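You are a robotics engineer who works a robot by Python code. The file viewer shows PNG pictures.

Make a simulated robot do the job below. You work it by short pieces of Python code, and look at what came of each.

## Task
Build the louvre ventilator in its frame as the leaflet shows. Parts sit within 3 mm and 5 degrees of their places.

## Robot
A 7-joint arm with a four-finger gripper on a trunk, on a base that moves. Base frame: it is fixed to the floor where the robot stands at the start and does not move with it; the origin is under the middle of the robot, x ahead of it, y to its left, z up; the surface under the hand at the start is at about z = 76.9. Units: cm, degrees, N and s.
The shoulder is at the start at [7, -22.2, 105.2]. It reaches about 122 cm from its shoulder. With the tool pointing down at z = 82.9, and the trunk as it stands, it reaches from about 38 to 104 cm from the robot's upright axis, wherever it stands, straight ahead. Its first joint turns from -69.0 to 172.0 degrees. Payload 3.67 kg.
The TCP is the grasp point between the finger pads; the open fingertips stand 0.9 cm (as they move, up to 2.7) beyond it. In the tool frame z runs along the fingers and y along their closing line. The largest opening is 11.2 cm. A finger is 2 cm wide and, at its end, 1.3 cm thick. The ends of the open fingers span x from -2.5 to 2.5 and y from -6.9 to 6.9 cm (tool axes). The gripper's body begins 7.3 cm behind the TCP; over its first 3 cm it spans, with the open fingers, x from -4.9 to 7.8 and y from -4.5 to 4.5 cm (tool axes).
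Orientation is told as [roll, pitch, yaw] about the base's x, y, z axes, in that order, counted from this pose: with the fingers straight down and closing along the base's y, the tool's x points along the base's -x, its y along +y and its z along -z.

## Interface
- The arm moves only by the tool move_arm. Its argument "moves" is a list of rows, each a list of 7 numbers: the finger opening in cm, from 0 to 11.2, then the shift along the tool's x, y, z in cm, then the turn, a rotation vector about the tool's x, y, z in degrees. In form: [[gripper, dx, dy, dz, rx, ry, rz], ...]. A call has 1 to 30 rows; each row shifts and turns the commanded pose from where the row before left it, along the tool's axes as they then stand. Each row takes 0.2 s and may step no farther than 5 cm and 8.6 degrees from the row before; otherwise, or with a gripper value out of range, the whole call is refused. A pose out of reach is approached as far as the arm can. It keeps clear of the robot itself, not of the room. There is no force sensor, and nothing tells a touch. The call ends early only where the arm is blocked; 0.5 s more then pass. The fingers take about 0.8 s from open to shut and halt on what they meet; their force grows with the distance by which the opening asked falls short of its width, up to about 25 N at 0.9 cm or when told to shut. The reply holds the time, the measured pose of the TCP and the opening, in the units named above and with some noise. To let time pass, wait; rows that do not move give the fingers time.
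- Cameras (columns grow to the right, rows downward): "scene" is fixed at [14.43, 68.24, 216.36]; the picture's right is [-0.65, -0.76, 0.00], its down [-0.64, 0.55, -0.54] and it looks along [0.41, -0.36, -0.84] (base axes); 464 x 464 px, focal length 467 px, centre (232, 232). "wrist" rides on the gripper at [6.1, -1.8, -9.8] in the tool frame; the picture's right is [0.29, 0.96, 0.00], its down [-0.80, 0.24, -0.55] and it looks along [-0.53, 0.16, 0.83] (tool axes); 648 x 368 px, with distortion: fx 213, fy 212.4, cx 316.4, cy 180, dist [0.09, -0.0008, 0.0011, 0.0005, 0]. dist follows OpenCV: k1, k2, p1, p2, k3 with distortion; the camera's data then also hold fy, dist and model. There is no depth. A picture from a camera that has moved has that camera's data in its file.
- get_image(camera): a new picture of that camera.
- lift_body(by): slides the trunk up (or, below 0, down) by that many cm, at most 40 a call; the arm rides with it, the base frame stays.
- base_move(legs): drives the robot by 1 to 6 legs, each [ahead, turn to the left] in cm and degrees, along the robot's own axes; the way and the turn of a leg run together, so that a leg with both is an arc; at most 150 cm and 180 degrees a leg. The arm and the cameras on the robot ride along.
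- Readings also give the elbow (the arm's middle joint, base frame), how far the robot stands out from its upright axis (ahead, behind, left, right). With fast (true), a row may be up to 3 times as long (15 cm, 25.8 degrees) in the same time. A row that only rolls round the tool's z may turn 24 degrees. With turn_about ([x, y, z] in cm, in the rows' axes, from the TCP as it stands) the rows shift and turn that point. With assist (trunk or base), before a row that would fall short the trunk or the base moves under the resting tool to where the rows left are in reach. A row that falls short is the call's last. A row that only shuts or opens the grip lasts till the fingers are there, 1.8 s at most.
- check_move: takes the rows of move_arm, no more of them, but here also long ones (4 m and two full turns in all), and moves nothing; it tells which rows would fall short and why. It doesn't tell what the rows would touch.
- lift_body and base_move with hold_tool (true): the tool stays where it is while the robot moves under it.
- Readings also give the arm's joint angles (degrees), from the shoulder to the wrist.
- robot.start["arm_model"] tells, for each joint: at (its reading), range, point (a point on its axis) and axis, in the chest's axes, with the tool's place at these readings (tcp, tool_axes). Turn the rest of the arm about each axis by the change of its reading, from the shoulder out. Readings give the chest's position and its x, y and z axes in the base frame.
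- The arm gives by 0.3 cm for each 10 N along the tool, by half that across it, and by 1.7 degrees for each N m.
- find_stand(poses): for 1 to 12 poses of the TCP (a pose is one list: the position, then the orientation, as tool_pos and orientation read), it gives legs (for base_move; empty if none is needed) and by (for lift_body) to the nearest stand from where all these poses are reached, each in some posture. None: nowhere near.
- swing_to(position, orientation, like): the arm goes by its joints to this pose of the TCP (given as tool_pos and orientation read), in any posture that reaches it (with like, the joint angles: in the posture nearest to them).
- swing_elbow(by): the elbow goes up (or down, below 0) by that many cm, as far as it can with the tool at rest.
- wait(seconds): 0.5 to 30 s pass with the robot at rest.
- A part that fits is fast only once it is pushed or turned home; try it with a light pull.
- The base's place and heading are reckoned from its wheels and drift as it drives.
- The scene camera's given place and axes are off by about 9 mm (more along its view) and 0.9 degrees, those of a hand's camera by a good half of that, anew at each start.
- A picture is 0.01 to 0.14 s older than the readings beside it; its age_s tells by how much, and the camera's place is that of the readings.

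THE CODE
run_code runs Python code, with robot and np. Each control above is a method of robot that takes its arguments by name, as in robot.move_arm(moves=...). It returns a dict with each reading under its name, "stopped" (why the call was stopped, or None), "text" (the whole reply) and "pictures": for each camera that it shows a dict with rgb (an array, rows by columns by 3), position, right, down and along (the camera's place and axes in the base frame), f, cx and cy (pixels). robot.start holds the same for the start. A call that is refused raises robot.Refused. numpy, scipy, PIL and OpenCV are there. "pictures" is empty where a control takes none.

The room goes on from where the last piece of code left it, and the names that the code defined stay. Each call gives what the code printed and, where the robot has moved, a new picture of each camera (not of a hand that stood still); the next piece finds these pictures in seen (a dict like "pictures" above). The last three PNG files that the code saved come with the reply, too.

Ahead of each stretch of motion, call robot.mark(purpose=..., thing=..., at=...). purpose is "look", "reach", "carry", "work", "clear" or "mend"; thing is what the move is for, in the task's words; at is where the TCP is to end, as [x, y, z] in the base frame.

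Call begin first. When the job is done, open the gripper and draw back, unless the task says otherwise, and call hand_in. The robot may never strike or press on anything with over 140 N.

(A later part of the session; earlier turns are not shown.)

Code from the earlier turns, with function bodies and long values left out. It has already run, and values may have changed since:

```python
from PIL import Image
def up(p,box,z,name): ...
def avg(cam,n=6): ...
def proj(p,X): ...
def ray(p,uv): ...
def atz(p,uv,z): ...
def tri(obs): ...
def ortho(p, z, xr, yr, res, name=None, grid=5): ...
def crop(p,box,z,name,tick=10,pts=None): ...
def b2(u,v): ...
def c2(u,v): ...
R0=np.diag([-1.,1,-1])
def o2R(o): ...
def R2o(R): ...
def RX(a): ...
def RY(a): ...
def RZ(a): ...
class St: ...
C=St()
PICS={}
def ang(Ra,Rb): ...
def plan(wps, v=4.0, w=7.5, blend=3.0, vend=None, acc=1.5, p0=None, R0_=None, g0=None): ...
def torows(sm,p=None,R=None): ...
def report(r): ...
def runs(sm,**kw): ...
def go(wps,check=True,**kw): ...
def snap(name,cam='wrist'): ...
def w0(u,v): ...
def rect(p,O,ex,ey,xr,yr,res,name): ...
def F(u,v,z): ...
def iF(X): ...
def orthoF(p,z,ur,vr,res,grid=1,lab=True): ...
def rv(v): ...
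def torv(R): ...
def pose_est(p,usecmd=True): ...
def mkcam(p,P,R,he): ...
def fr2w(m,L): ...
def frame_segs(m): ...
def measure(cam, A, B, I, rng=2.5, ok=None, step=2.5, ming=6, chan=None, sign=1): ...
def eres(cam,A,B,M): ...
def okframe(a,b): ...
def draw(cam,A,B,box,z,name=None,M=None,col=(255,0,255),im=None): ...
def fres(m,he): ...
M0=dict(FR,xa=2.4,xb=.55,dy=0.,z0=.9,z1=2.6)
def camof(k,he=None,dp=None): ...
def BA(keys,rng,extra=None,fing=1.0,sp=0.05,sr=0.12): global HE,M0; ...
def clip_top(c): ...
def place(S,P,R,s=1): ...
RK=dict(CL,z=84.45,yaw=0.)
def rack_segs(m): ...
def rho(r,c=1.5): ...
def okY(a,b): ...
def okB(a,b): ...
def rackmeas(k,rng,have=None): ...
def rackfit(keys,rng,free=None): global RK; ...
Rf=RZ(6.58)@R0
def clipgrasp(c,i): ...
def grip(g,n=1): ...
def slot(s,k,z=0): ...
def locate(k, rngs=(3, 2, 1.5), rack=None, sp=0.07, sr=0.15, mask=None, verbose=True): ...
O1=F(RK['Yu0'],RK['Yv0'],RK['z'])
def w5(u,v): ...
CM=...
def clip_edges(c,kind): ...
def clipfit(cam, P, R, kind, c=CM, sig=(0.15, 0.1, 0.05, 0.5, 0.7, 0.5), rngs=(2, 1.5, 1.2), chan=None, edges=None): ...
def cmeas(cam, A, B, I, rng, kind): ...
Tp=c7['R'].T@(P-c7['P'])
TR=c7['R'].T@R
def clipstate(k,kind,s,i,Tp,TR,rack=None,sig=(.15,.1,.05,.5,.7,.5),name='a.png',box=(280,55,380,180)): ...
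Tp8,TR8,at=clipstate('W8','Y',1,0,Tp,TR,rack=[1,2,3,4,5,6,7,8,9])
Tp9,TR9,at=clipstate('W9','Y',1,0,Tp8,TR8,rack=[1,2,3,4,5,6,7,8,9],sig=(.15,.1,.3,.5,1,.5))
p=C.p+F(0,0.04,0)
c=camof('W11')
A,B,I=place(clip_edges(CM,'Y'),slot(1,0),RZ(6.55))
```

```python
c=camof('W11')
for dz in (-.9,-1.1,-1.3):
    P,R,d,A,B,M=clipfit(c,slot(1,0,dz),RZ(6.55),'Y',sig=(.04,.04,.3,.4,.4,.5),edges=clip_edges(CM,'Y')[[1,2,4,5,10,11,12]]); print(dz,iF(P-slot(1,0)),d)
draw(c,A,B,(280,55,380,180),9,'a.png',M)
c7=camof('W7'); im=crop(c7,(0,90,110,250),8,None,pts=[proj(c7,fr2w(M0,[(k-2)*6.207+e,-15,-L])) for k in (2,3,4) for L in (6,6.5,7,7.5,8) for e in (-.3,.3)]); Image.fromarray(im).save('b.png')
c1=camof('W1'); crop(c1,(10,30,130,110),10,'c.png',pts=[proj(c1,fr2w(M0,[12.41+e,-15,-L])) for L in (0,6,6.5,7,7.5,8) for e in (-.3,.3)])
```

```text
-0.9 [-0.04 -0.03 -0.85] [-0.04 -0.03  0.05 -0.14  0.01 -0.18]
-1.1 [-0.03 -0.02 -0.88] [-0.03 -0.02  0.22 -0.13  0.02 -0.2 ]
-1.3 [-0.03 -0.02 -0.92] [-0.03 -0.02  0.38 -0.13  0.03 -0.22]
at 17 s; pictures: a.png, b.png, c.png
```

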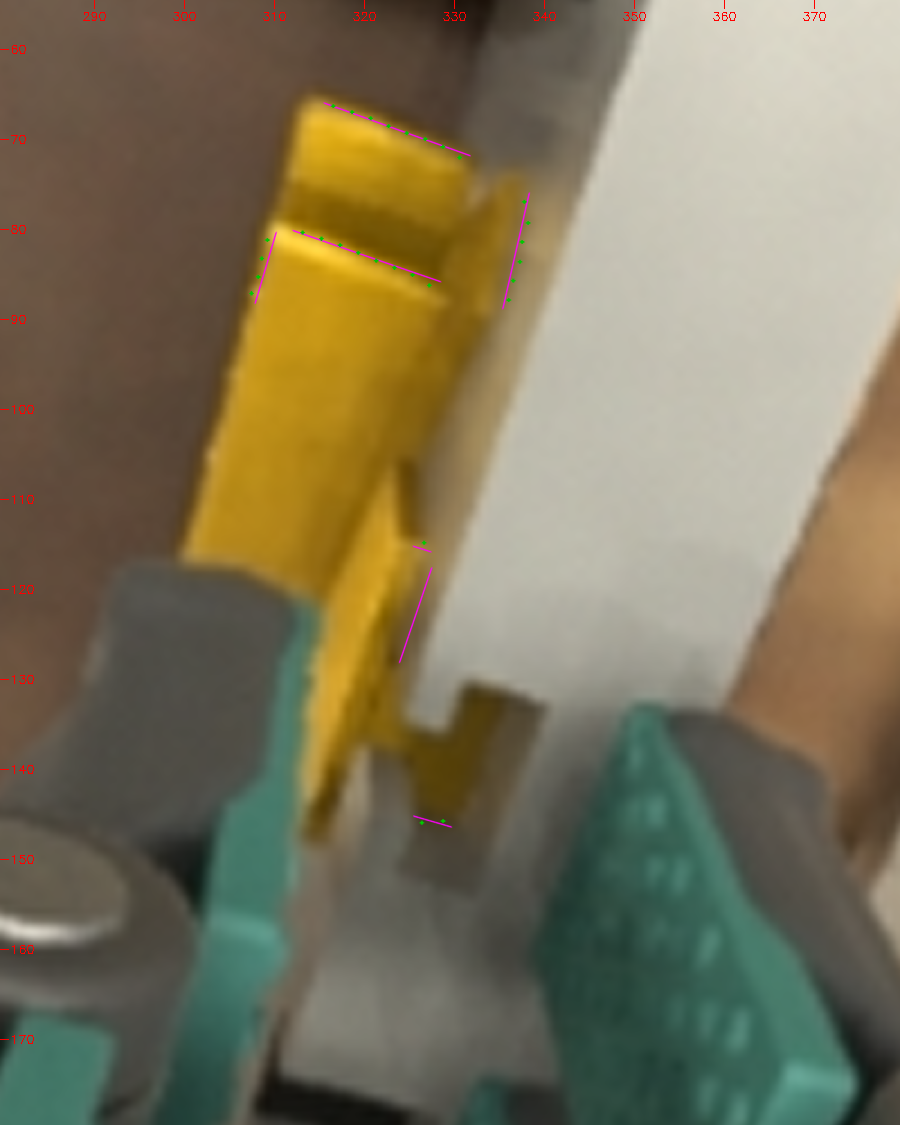

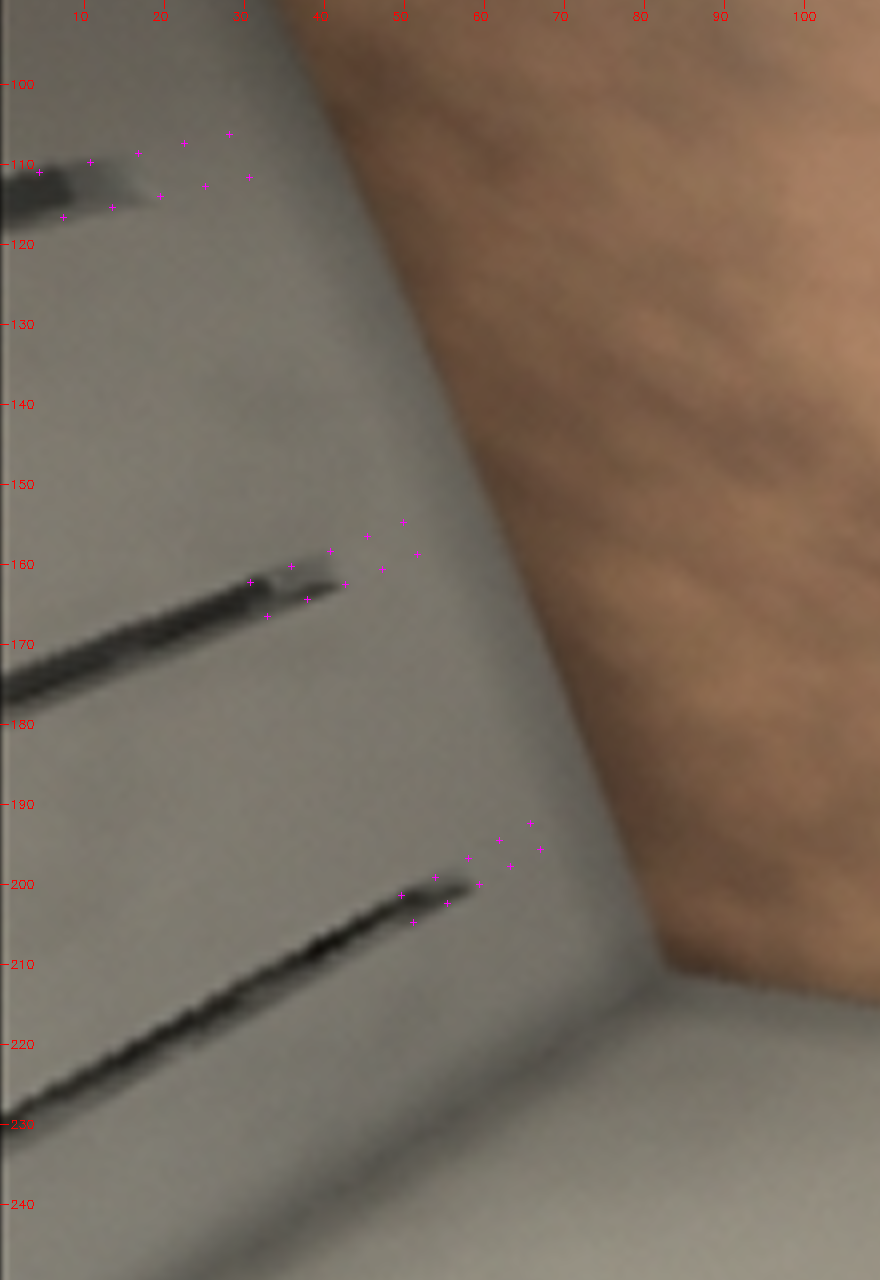

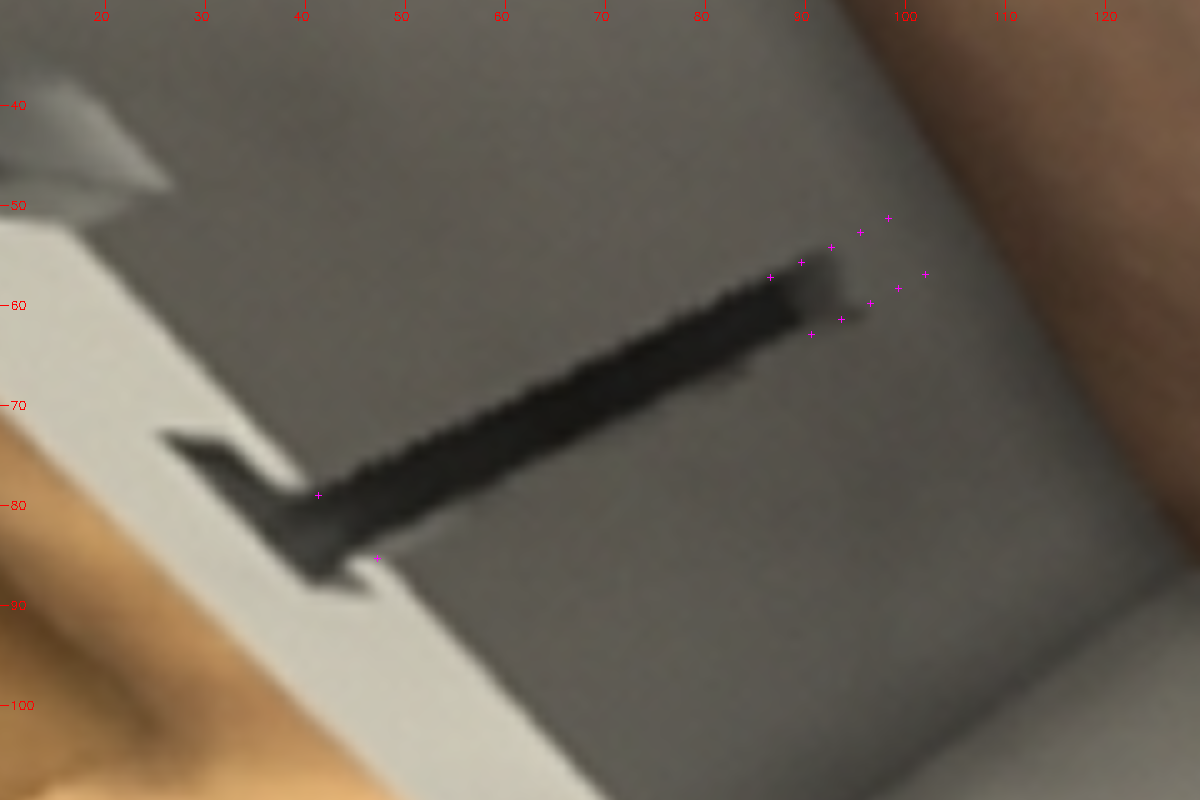

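```python
ims=[]
for k,box in (('W11',(455,95,535,150)),('W7',(420,80,500,135))):
    c=camof(k); ims.append(crop(c,box,14,None,pts=[proj(c,O1+F(e,0,-L)) for L in (2.5,5.6,6,6.4) for e in (-.3,.3)]))
Image.fromarray(np.vstack(ims)).save('a.png')
```

```text
at 17 s; pictures: a.png
```

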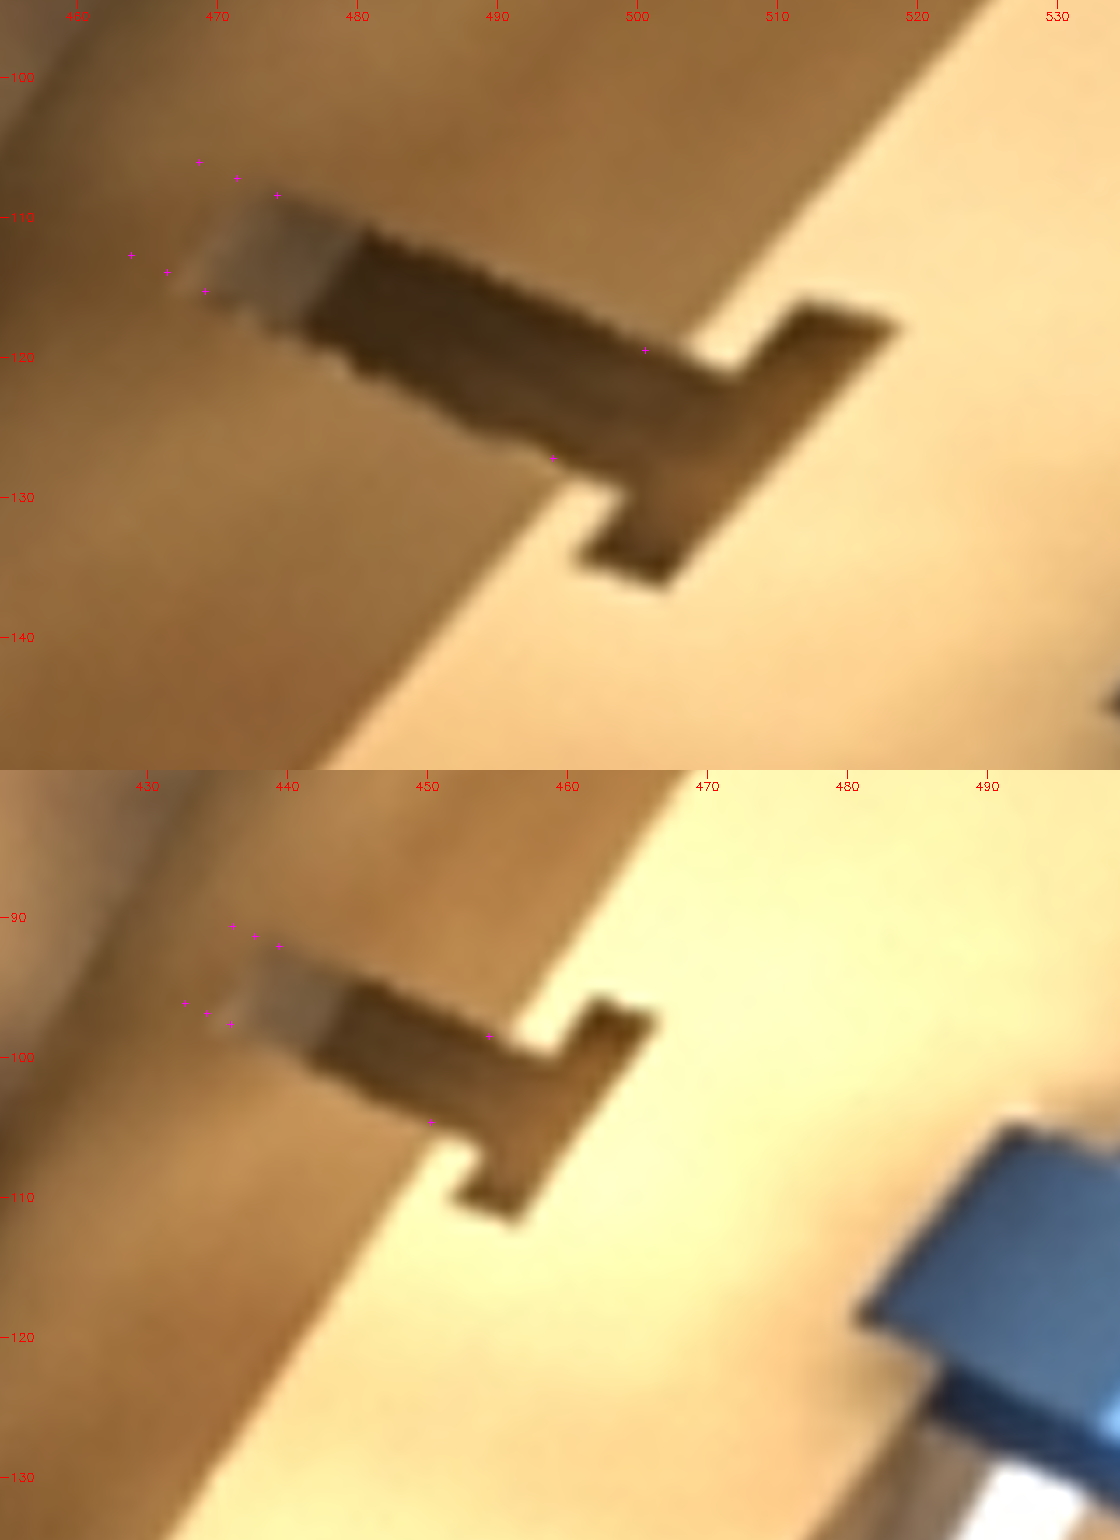

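```python
pg=clipgrasp('B',0)
robot.mark(purpose='reach',thing='blue clip 1',at=[float(x) for x in pg])
p0=C.p.copy()
go([(p0+[0,0,3],Rf,2.4,2.5),([pg[0],pg[1],91.5],Rf,2.4,4),(pg+[0,0,2],Rf,2.4,2.5),(pg,Rf,2.4,1.5)],blend=2.5)
snap('B1a'); locate('B1a',rack=[1,2,3,4,6,7,8,9])
grip(0.3)
ph=slot(-1,0)+F(1.46,-0.315,0); ph[2]=94.0
robot.mark(purpose='carry',thing='blue clip 1',at=[float(ph[0]),float(ph[1]),89.0])
p0=C.p.copy()
go([(p0+[0,0,4.5],Rf,0.3,1.8),([p0[0],p0[1],97.5],Rf,0.3,3.5),([ph[0],ph[1],97.5],Rf,0.3,4.8),(ph,Rf,0.3,2)],blend=3)
snap('B1b'); locate('B1b')
OB=F(RK['Bu0'],RK['Bv0'],RK['z']); c=camof('B1a'); A,B,I=place(clip_edges(CM,'Y'),OB,RZ(6.6),-1)
i1=draw(c,A,B,(300,60,390,185),9); i2=crop(PICS['B1b'],(300,60,390,185),9,None); Image.fromarray(np.hstack([i1,i2])).save('a.png')
A,B,I=frame_segs(M0); draw(camof('B1b'),A,B,(0,0,648,368),2.5,'b.png')
```

```text
t 19.0 pos [54.27, 28.16, 85.46] o [0.1, 0.2, 6.7] g 2.46 | err [0.07 0.03 0.09] [0.08 0.21 0.12] | q [137.1, -15.4, 50.1, 101.4, -34.4, -44.3, 67.0] chest z 105.15 
B1a n 61 36 res 0.04 hand-cmd (uvz) [0.08 0.03 0.08] rot [0.02 0.1  0.16]
t 19.9 pos [54.24, 28.11, 85.4] o [0.0, 0.2, 6.8] g 1.12 | err [ 0.04 -0.02  0.03] [-0.02  0.2   0.22] | q [137.2, -15.4, 50.1, 101.5, -34.3, -44.4, 66.9] chest z 105.15 
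t 23.9 pos [62.9, -18.42, 94.31] o [-0.2, -0.1, 6.7] g 1.12 | err [0.12 0.12 0.31] [-0.19 -0.12  0.12] | q [148.4, 29.7, 28.4, 119.1, -50.2, -54.1, 41.4] chest z 105.11 
B1b n 163 0 res 0.06 hand-cmd (uvz) [ 0.08 -0.    0.32] rot [-0.1   0.01  0.11]
at 24 s; pictures: scene, wrist, a.png, b.png
```

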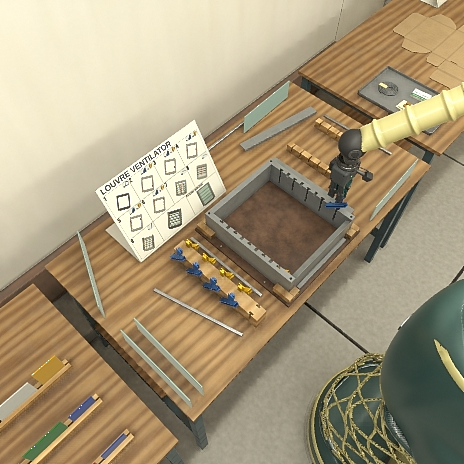

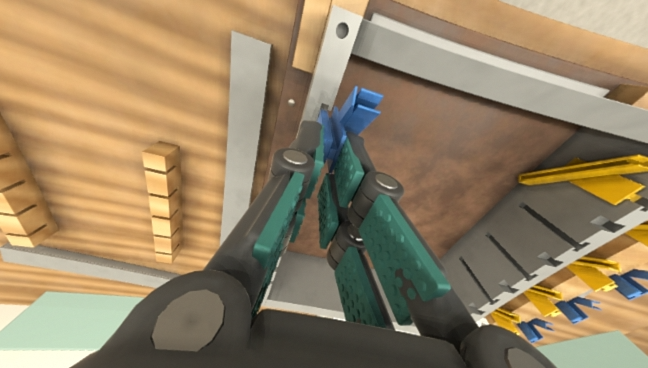

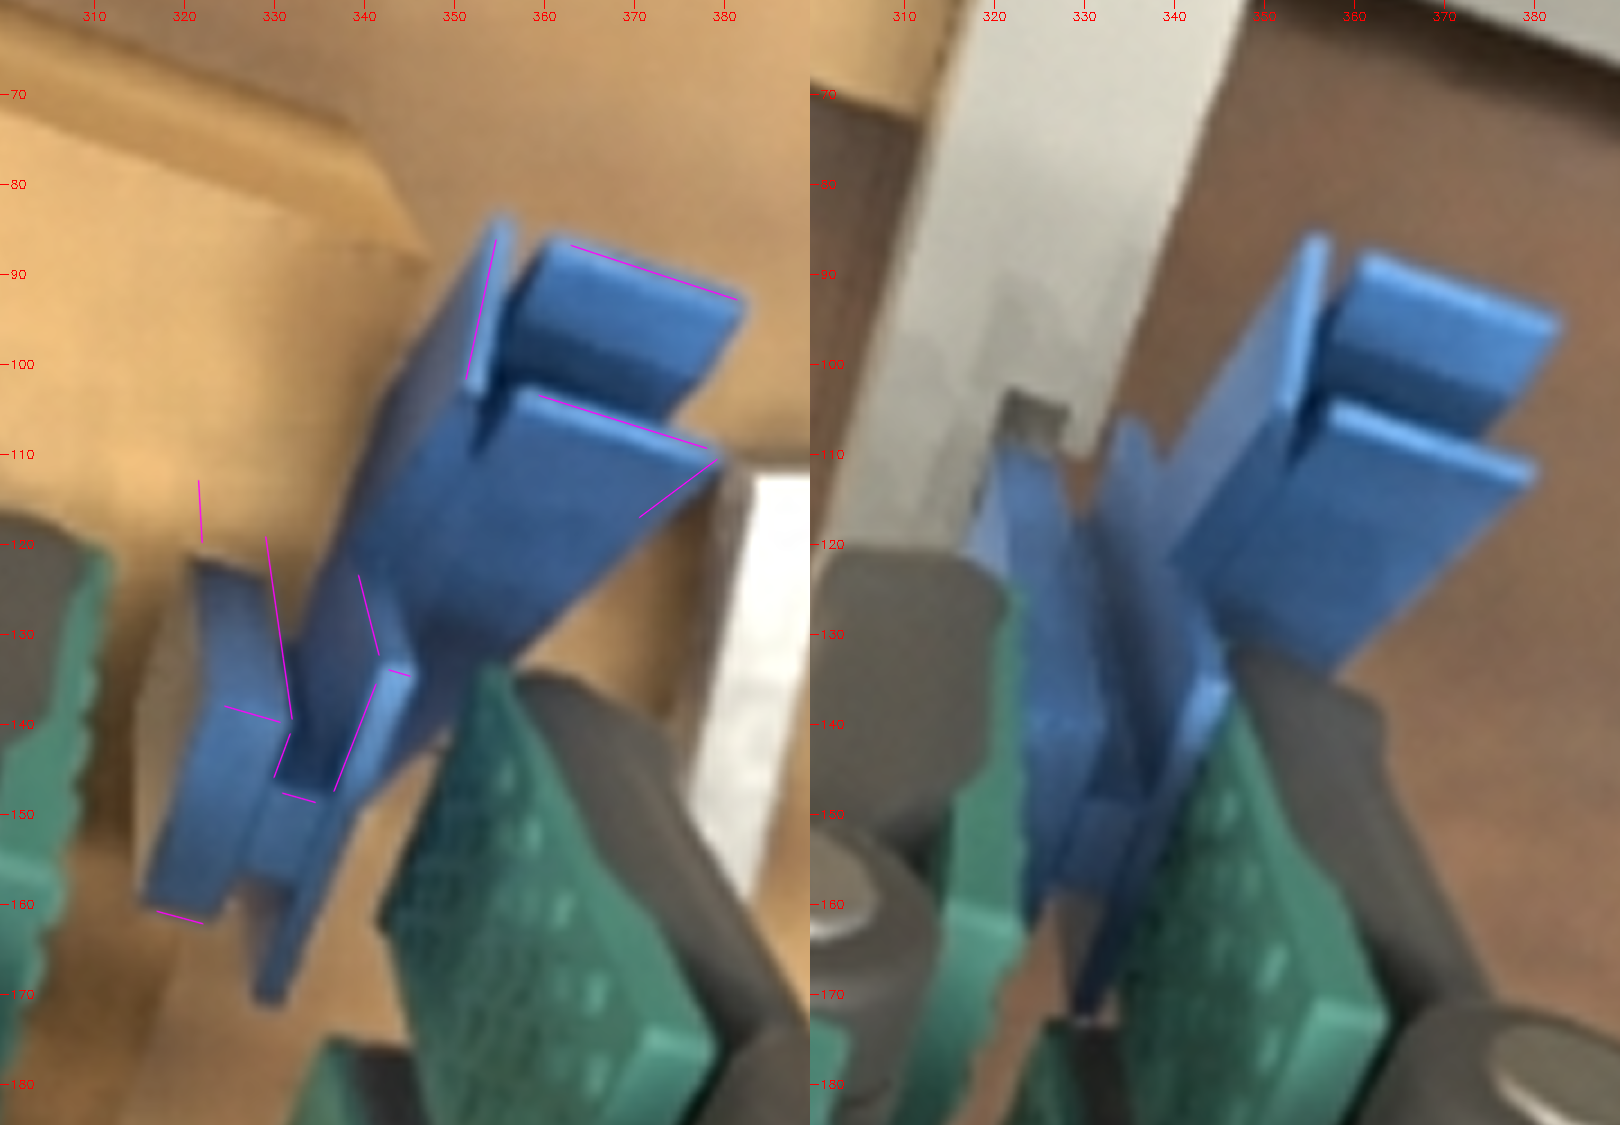

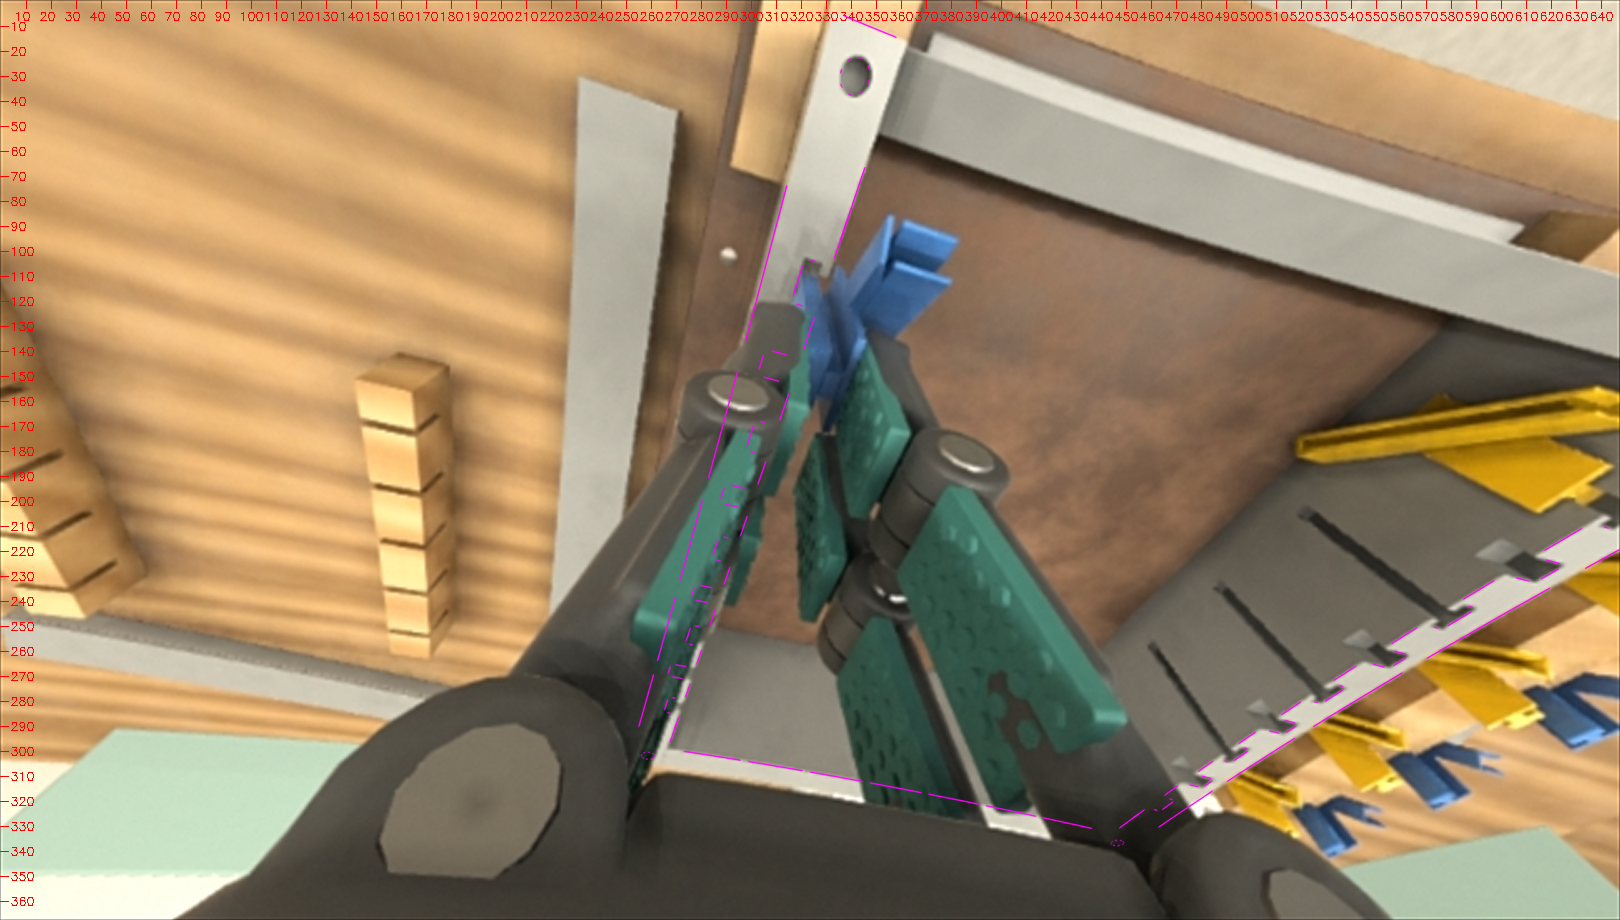

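```python
_ce=clip_edges
def clip_edges(c,kind):
    S=_ce(c,'Y')
    if kind=='B':
        S=S.copy(); S[7,1,2]=-1.0; S[8,0,2]=-2.2; S[8,1,2]=-5.0
        ex=S[7].copy(); ex[0]=[-c['hh'],c['h1'],-3.9]; ex[1]=[-c['hh'],c['h1'],-5.0]
        S=np.concatenate([S,ex[None]]); S=S[[0,2,3,4,5,6,7,8,9,10,11,12,13]]
    return S
c=camof('B1a'); P,R,d,A,B,M=clipfit(c,OB,RZ(6.6),'B'); print(d); TpB=c['R'].T@(P-c['P']); TRB=c['R'].T@R; print(TpB)
TpB,TRB,at=clipstate('B1b','B',-1,0,TpB+[-.05,0,0],TRB,box=(300,70,400,185))
c=camof('B1b')
for dz in (0,-.8,-1.0): print(dz,proj(c,slot(1,0,dz)+F(1.18,-.23,0)),proj(c,slot(1,0,dz)+F(-1.18,-.23,0)))
crop(c,(505,140,648,240),11,'b.png',pts=[proj(c,slot(1,0,dz)+F(e,-.23,0)) for dz in (0,-.5,-1.0) for e in (1.18,-1.18)])
crop(c,(310,95,350,135),25,'c.png',tick=5,pts=[proj(c,c['P']+c['R']@(TpB+TRB@[a,-b,-L])) for L in (5.5,6.0) for a,b in ((-.7,.87),(-.7,.37),(-1.18,0))])
```

```text
[-0.03 -0.01 -0.03 -0.03 -0.35  0.18]
[1.61 0.29 1.19]
B1b n 163 0 res 0.06 hand-cmd (uvz) [ 0.08 -0.    0.32] rot [-0.1   0.01  0.11]
  clip in hand [1.53 0.34 1.2 ] d [ 0.02  0.06 -0.01 -0.57 -0.65 -0.37] tilt [-0.71 -1.09 -0.2 ] top [0.01 0.02 7.09] entry [ 0.12 -0.05  1.19]
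0 [627.76 211.66] [660.31 192.6 ]
-0.8 [616.76 206.  ] [647.23 187.23]
-1.0 [614.13 204.65] [644.12 185.96]
at 24 s; pictures: a.png, b.png, c.png
```

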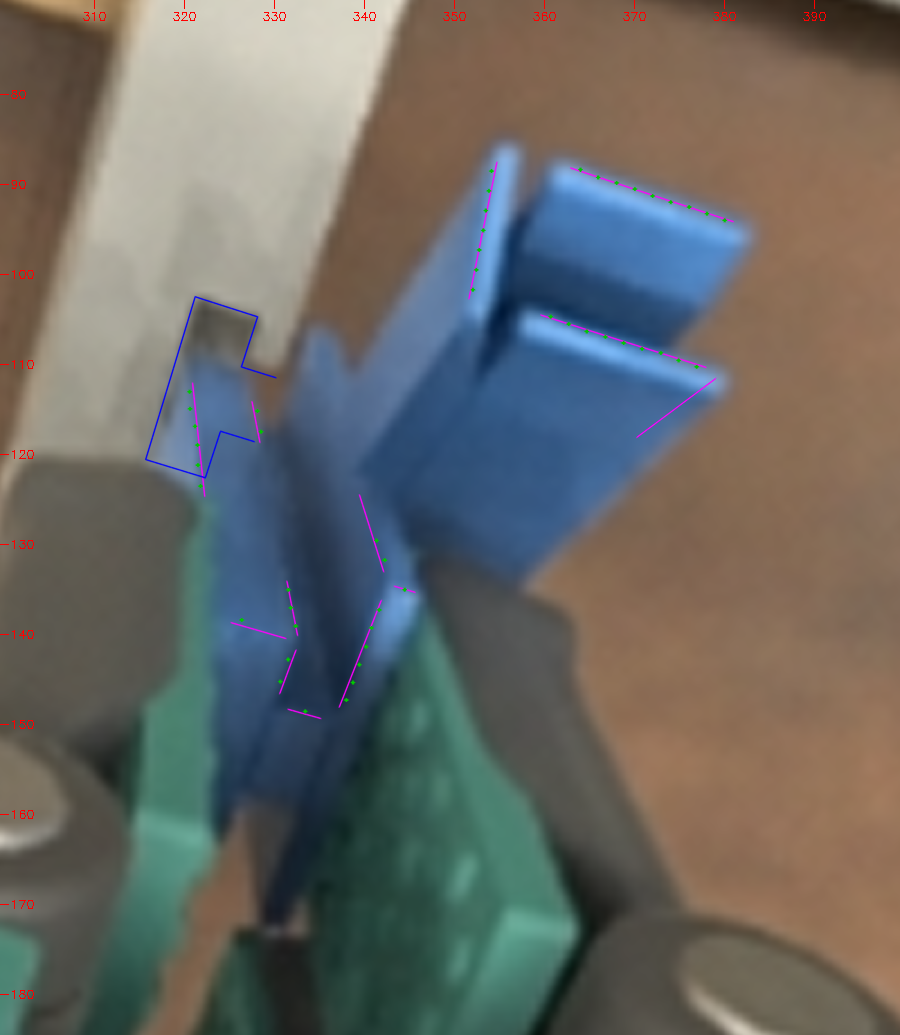

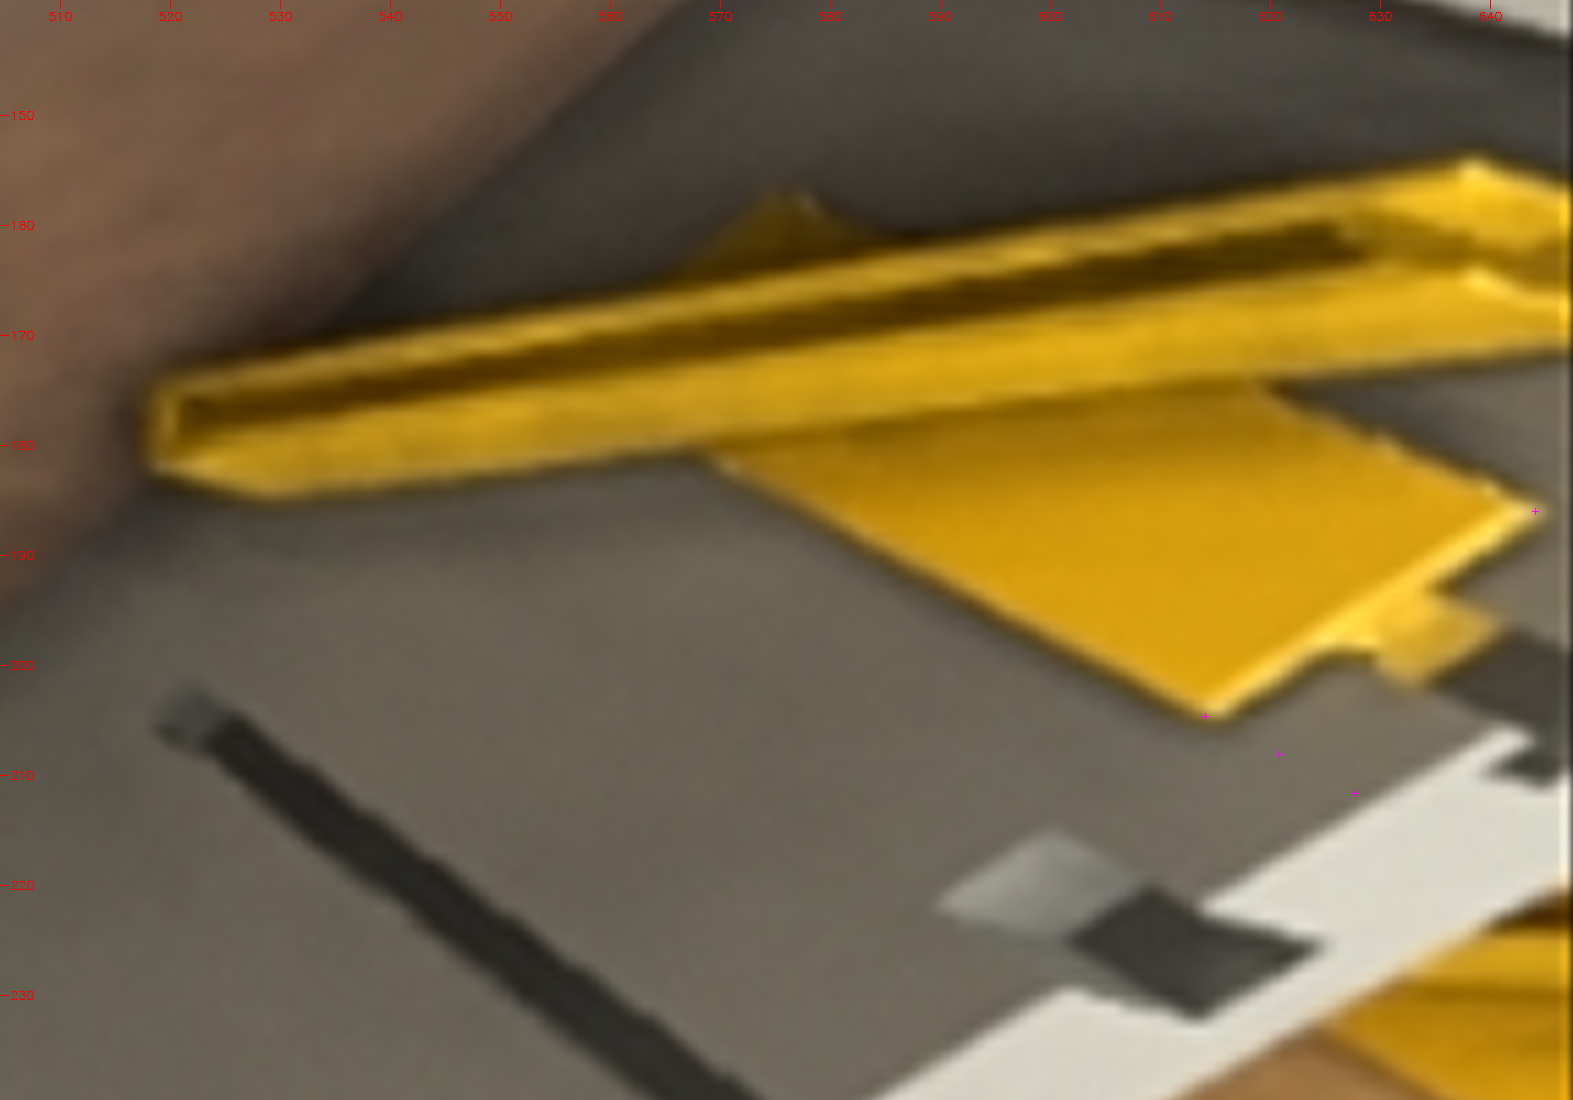

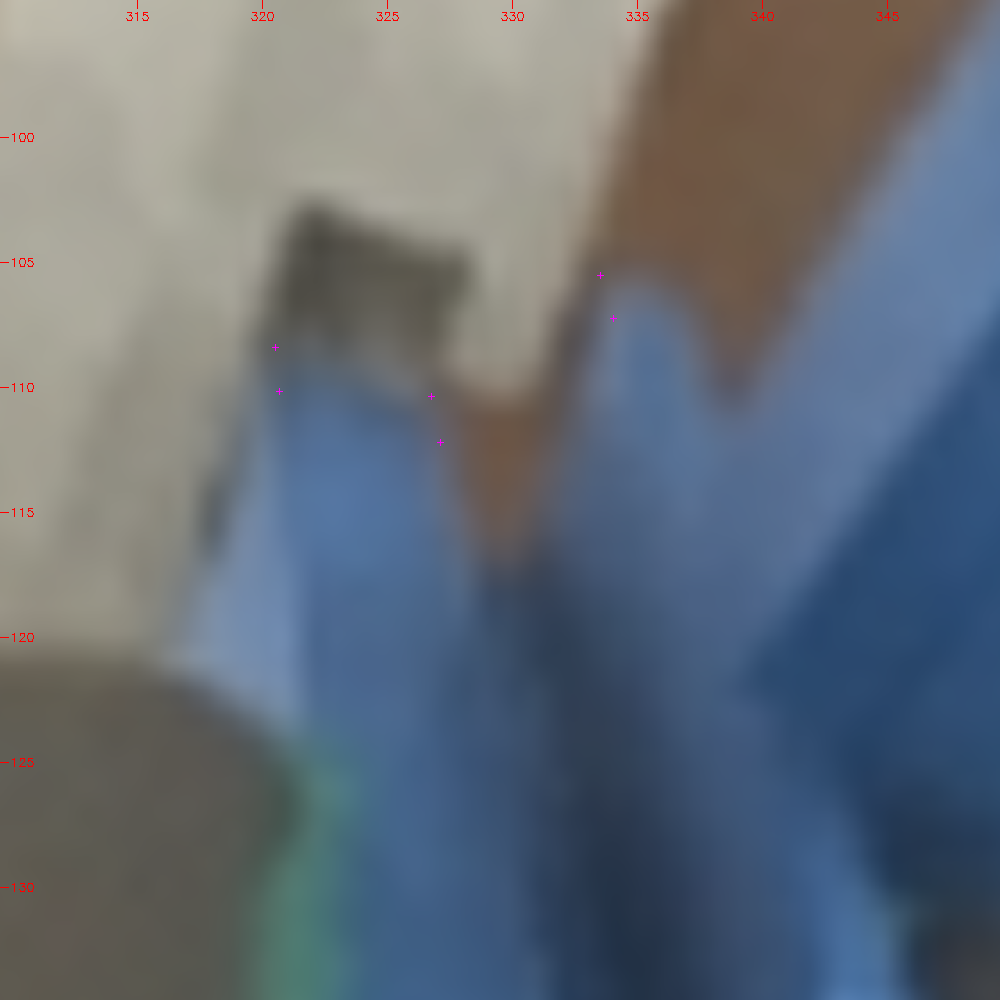

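```python
_ce2=clip_edges
def clip_edges(c,kind):
    S=_ce2(c,kind); ex=[]
    def e(a,b): r=S[0].copy(); r[0]=a; r[1]=b; ex.append(r)
    if kind=='B':
        e([-.7,.45,-6],[-.7,.8,-6]); e([-1.18,-.18,-6],[-1.18,-.05,-6]); e([-.6,.87,-6],[.1,.87,-6]); e([-1.18,-.23,-4.7],[-1.18,-.23,-5.7])
    else:
        e([-.7,.68,-6],[-.7,.8,-6]); e([-.7,.87,-4.5],[-.7,.87,-5.7])
    return np.concatenate([S,ex])
def corr(k,Tp,TR,s,i,h,gain=0.8):
    # commanded pose that puts the clip upright with its top h above the jamb
    c=camof(k); P=c['P']+c['R']@Tp; R=c['R']@TR; Rt=RZ(6.5+M0['fyaw'])
    dR=rv(gain*torv(Rt@R.T)); L=min(6,max(P[2]-M0['fz'],0)); E=P+R@[0,0,-L]
    Et=slot(s,i,h-L)+F(0,-s*0.01,0)
    return Et+dR@(C.p-E),dR@C.R
c=camof('B1a'); TpB0=c['R'].T@(OB-c['P'])
TpB,TRB,at=clipstate('B1b','B',-1,0,TpB,TRB,box=(300,70,400,185),name='b.png')
p,R=corr('B1b',TpB,TRB,-1,0,6.3); print(iF(p-C.p),R2o(R))
go([(p,R,0.3,0.5)])
snap('B1c'); TpB,TRB,at=clipstate('B1c','B',-1,0,TpB,TRB,box=(300,70,400,185))
crop(PICS['B1c'],(310,95,350,135),25,'c.png',tick=5)
```

```text
B1b n 163 0 res 0.06 hand-cmd (uvz) [ 0.08 -0.    0.32] rot [-0.1   0.01  0.11]
  clip in hand [1.53 0.34 1.2 ] d [-0.   -0.   -0.01 -0.3   0.16 -0.35] tilt [-1.01 -0.94 -0.55] top [0.01 0.02 7.08] entry [ 0.11 -0.09  1.18]
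[-0.02  0.01 -0.81] [0.81 0.74 7.03]
t 24.8 pos [62.89, -18.65, 93.28] o [0.5, 0.7, 6.8] g 1.12 | err [ 0.12 -0.12  0.09] [-0.3  -0.08 -0.23] | q [147.4, 30.0, 28.2, 119.0, -50.0, -53.7, 40.8] chest z 105.18 
B1c n 125 0 res 0.06 hand-cmd (uvz) [ 0.18 -0.07 -0.08] rot [-0.29  0.03 -0.25]
  clip in hand [1.59 0.36 1.25] d [-0.05  0.02 -0.05  0.26  0.02 -1.19] tilt [-0.12 -0.16 -1.66] top [ 0.02 -0.    5.86] entry [ 0.04 -0.01  0.  ]
at 25 s; pictures: scene, wrist, b.png, a.png, c.png
```

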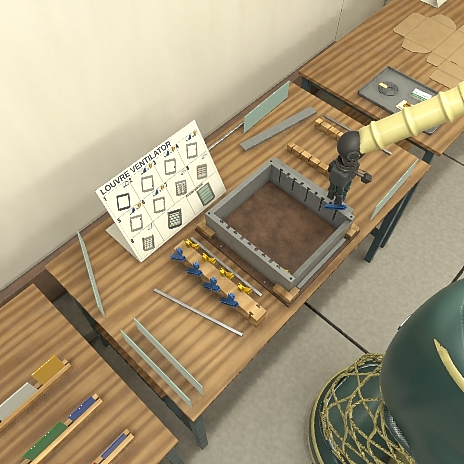

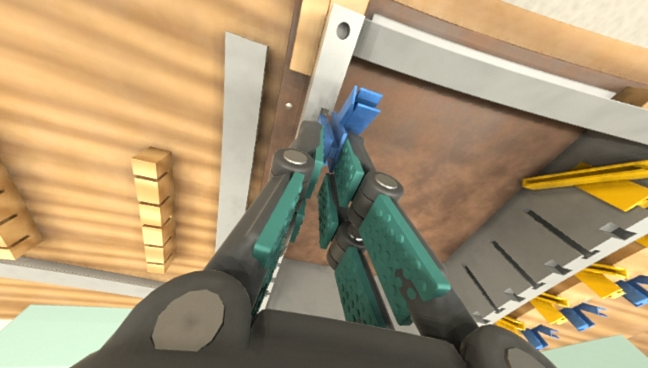

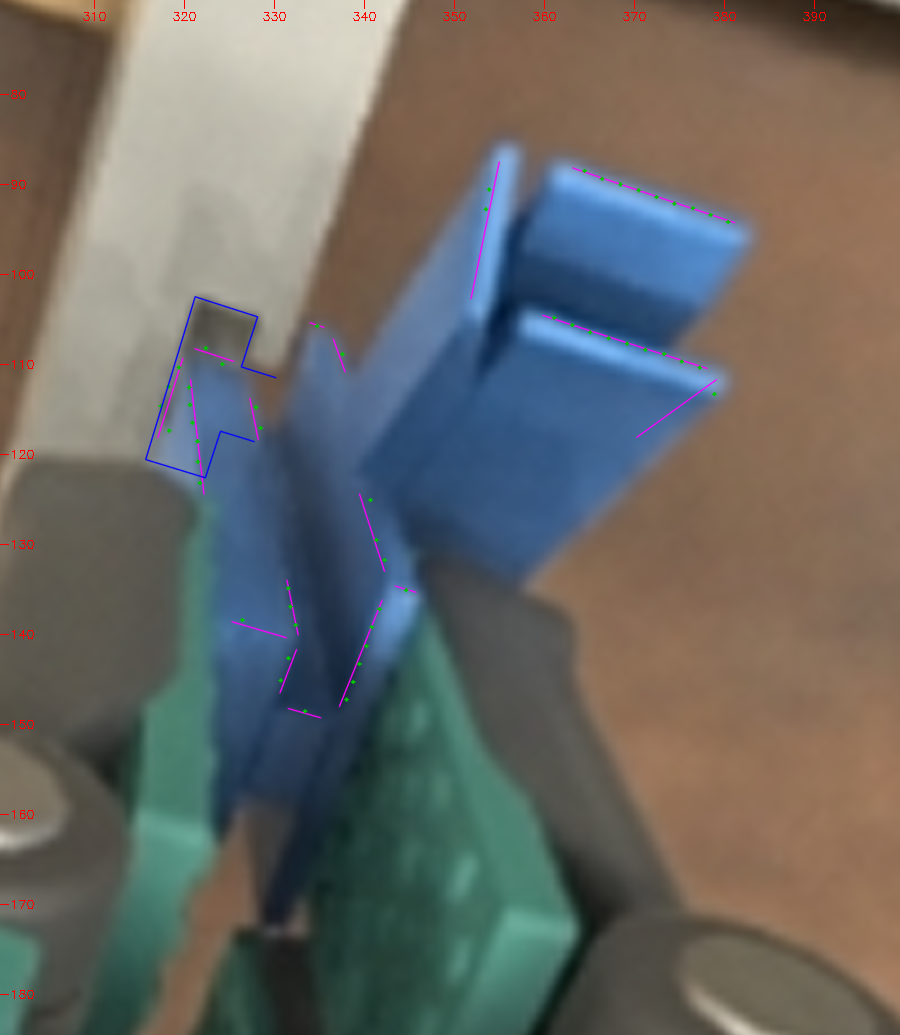

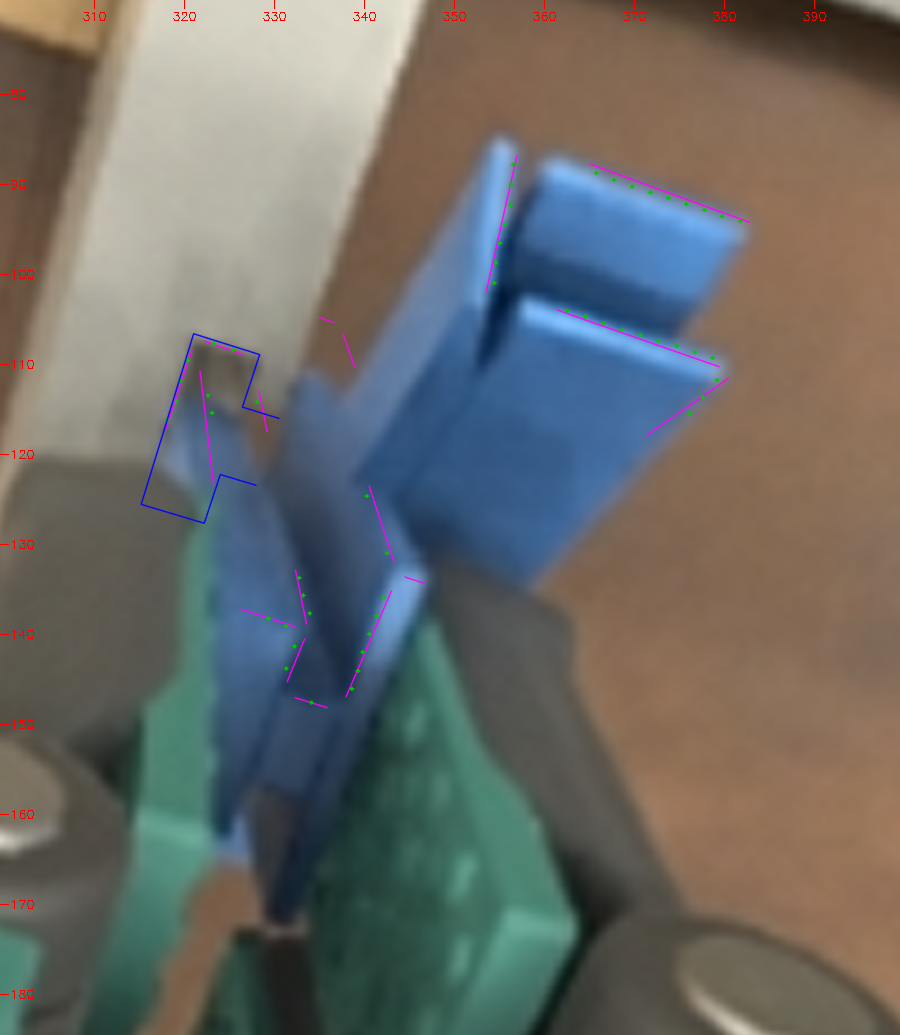

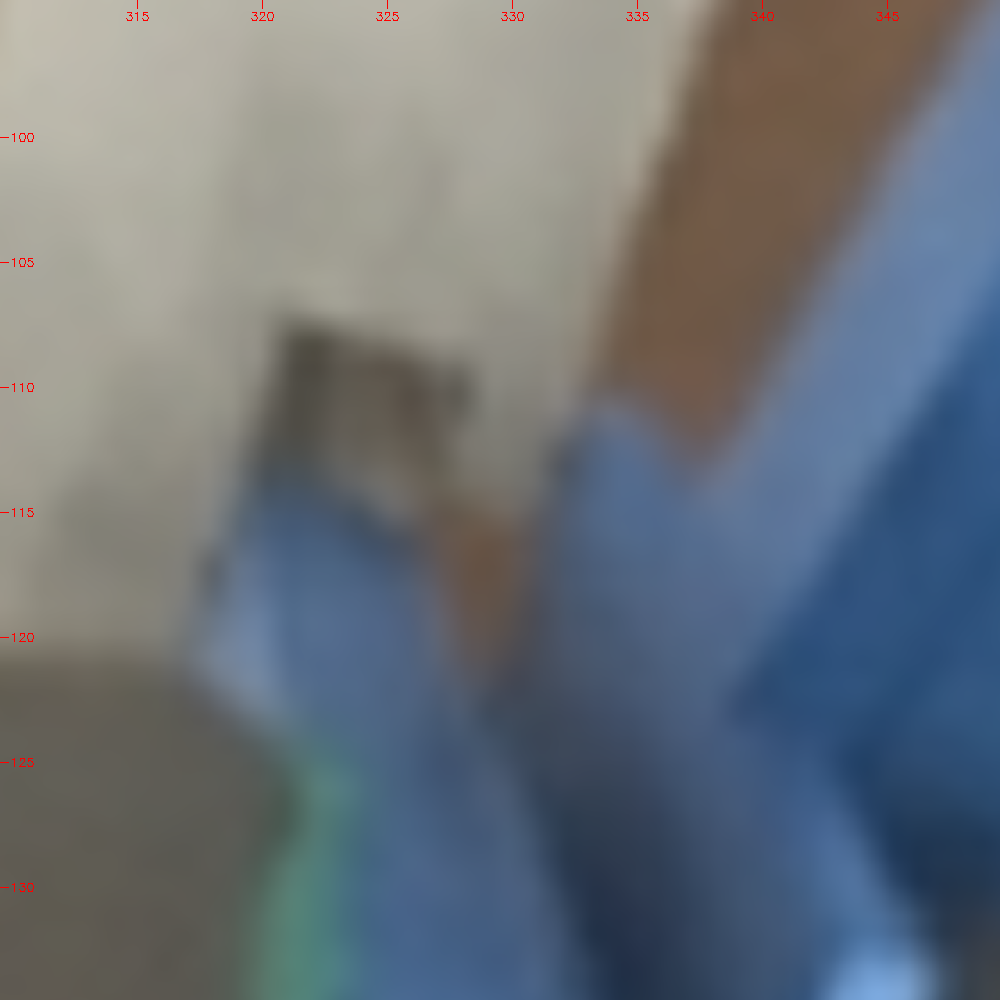

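```python
c=camof('B1c'); cb=camof('B1b')
TpB,TRB,at=clipstate('B1b','B',-1,0,np.array([1.53,.34,1.2]),R0.T@RY(-.8),box=(300,70,400,185),name='b.png',sig=(.15,.1,.05,.3,.7,.3))
best=None
for a in (-3.5,-4.5,-5.5):
    R=TRB@RY(a); P=TpB+TRB@[0,0,-.8]-R@[0,0,-.8]
    r=clipstate('B1c','B',-1,0,P,R,box=(300,70,400,185),sig=(.1,.05,.1,.3,1,.3))
    if a==-4.5: best=r
clipstate('B1c','B',-1,0,best[0],best[1],box=(300,70,400,185),sig=(.1,.05,.1,.3,1,.3))
```

```text
B1b n 163 0 res 0.06 hand-cmd (uvz) [ 0.08 -0.    0.32] rot [-0.1   0.01  0.11]
  clip in hand [1.53 0.35 1.21] d [ 0.    0.01 -0.01 -0.38 -0.29 -0.19] tilt [-0.47 -1.08 -0.06] top [0.01 0.02 7.08] entry [ 0.13 -0.03  1.18]
B1c n 125 0 res 0.06 hand-cmd (uvz) [ 0.18 -0.06 -0.08] rot [-0.29  0.03 -0.26]
  clip in hand [1.64 0.35 1.13] d [-0.05  0.    0.09 -0.1  -0.71  0.03] tilt [ 0.05 -4.53  0.03] top [-0.03 -0.02  5.99] entry [ 0.43 -0.01  0.1 ]
B1c n 125 0 res 0.06 hand-cmd (uvz) [ 0.18 -0.06 -0.08] rot [-0.29  0.03 -0.26]
  clip in hand [1.64 0.35 1.12] d [-0.04  0.    0.09 -0.09  0.25  0.03] tilt [ 0.06 -4.57  0.03] top [-0.03 -0.02  5.99] entry [ 0.44 -0.01  0.11]
B1c n 125 0 res 0.06 hand-cmd (uvz) [ 0.18 -0.06 -0.08] rot [-0.29  0.03 -0.26]
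  clip in hand [1.64 0.35 1.12] d [-0.03 -0.    0.09 -0.08  1.2   0.02] tilt [ 0.07 -4.61  0.02] top [-0.03 -0.02  5.99] entry [ 0.44 -0.01  0.11]
B1c n 125 0 res 0.06 hand-cmd (uvz) [ 0.18 -0.06 -0.08] rot [-0.29  0.03 -0.26]
  clip in hand [1.64 0.35 1.11] d [-0.   -0.    0.02 -0.02  0.   -0.01] tilt [ 0.04 -4.56  0.02] top [-0.04 -0.02  6.  ] entry [ 0.43 -0.01  0.12]
at 25 s; pictures: b.png, a.png
```

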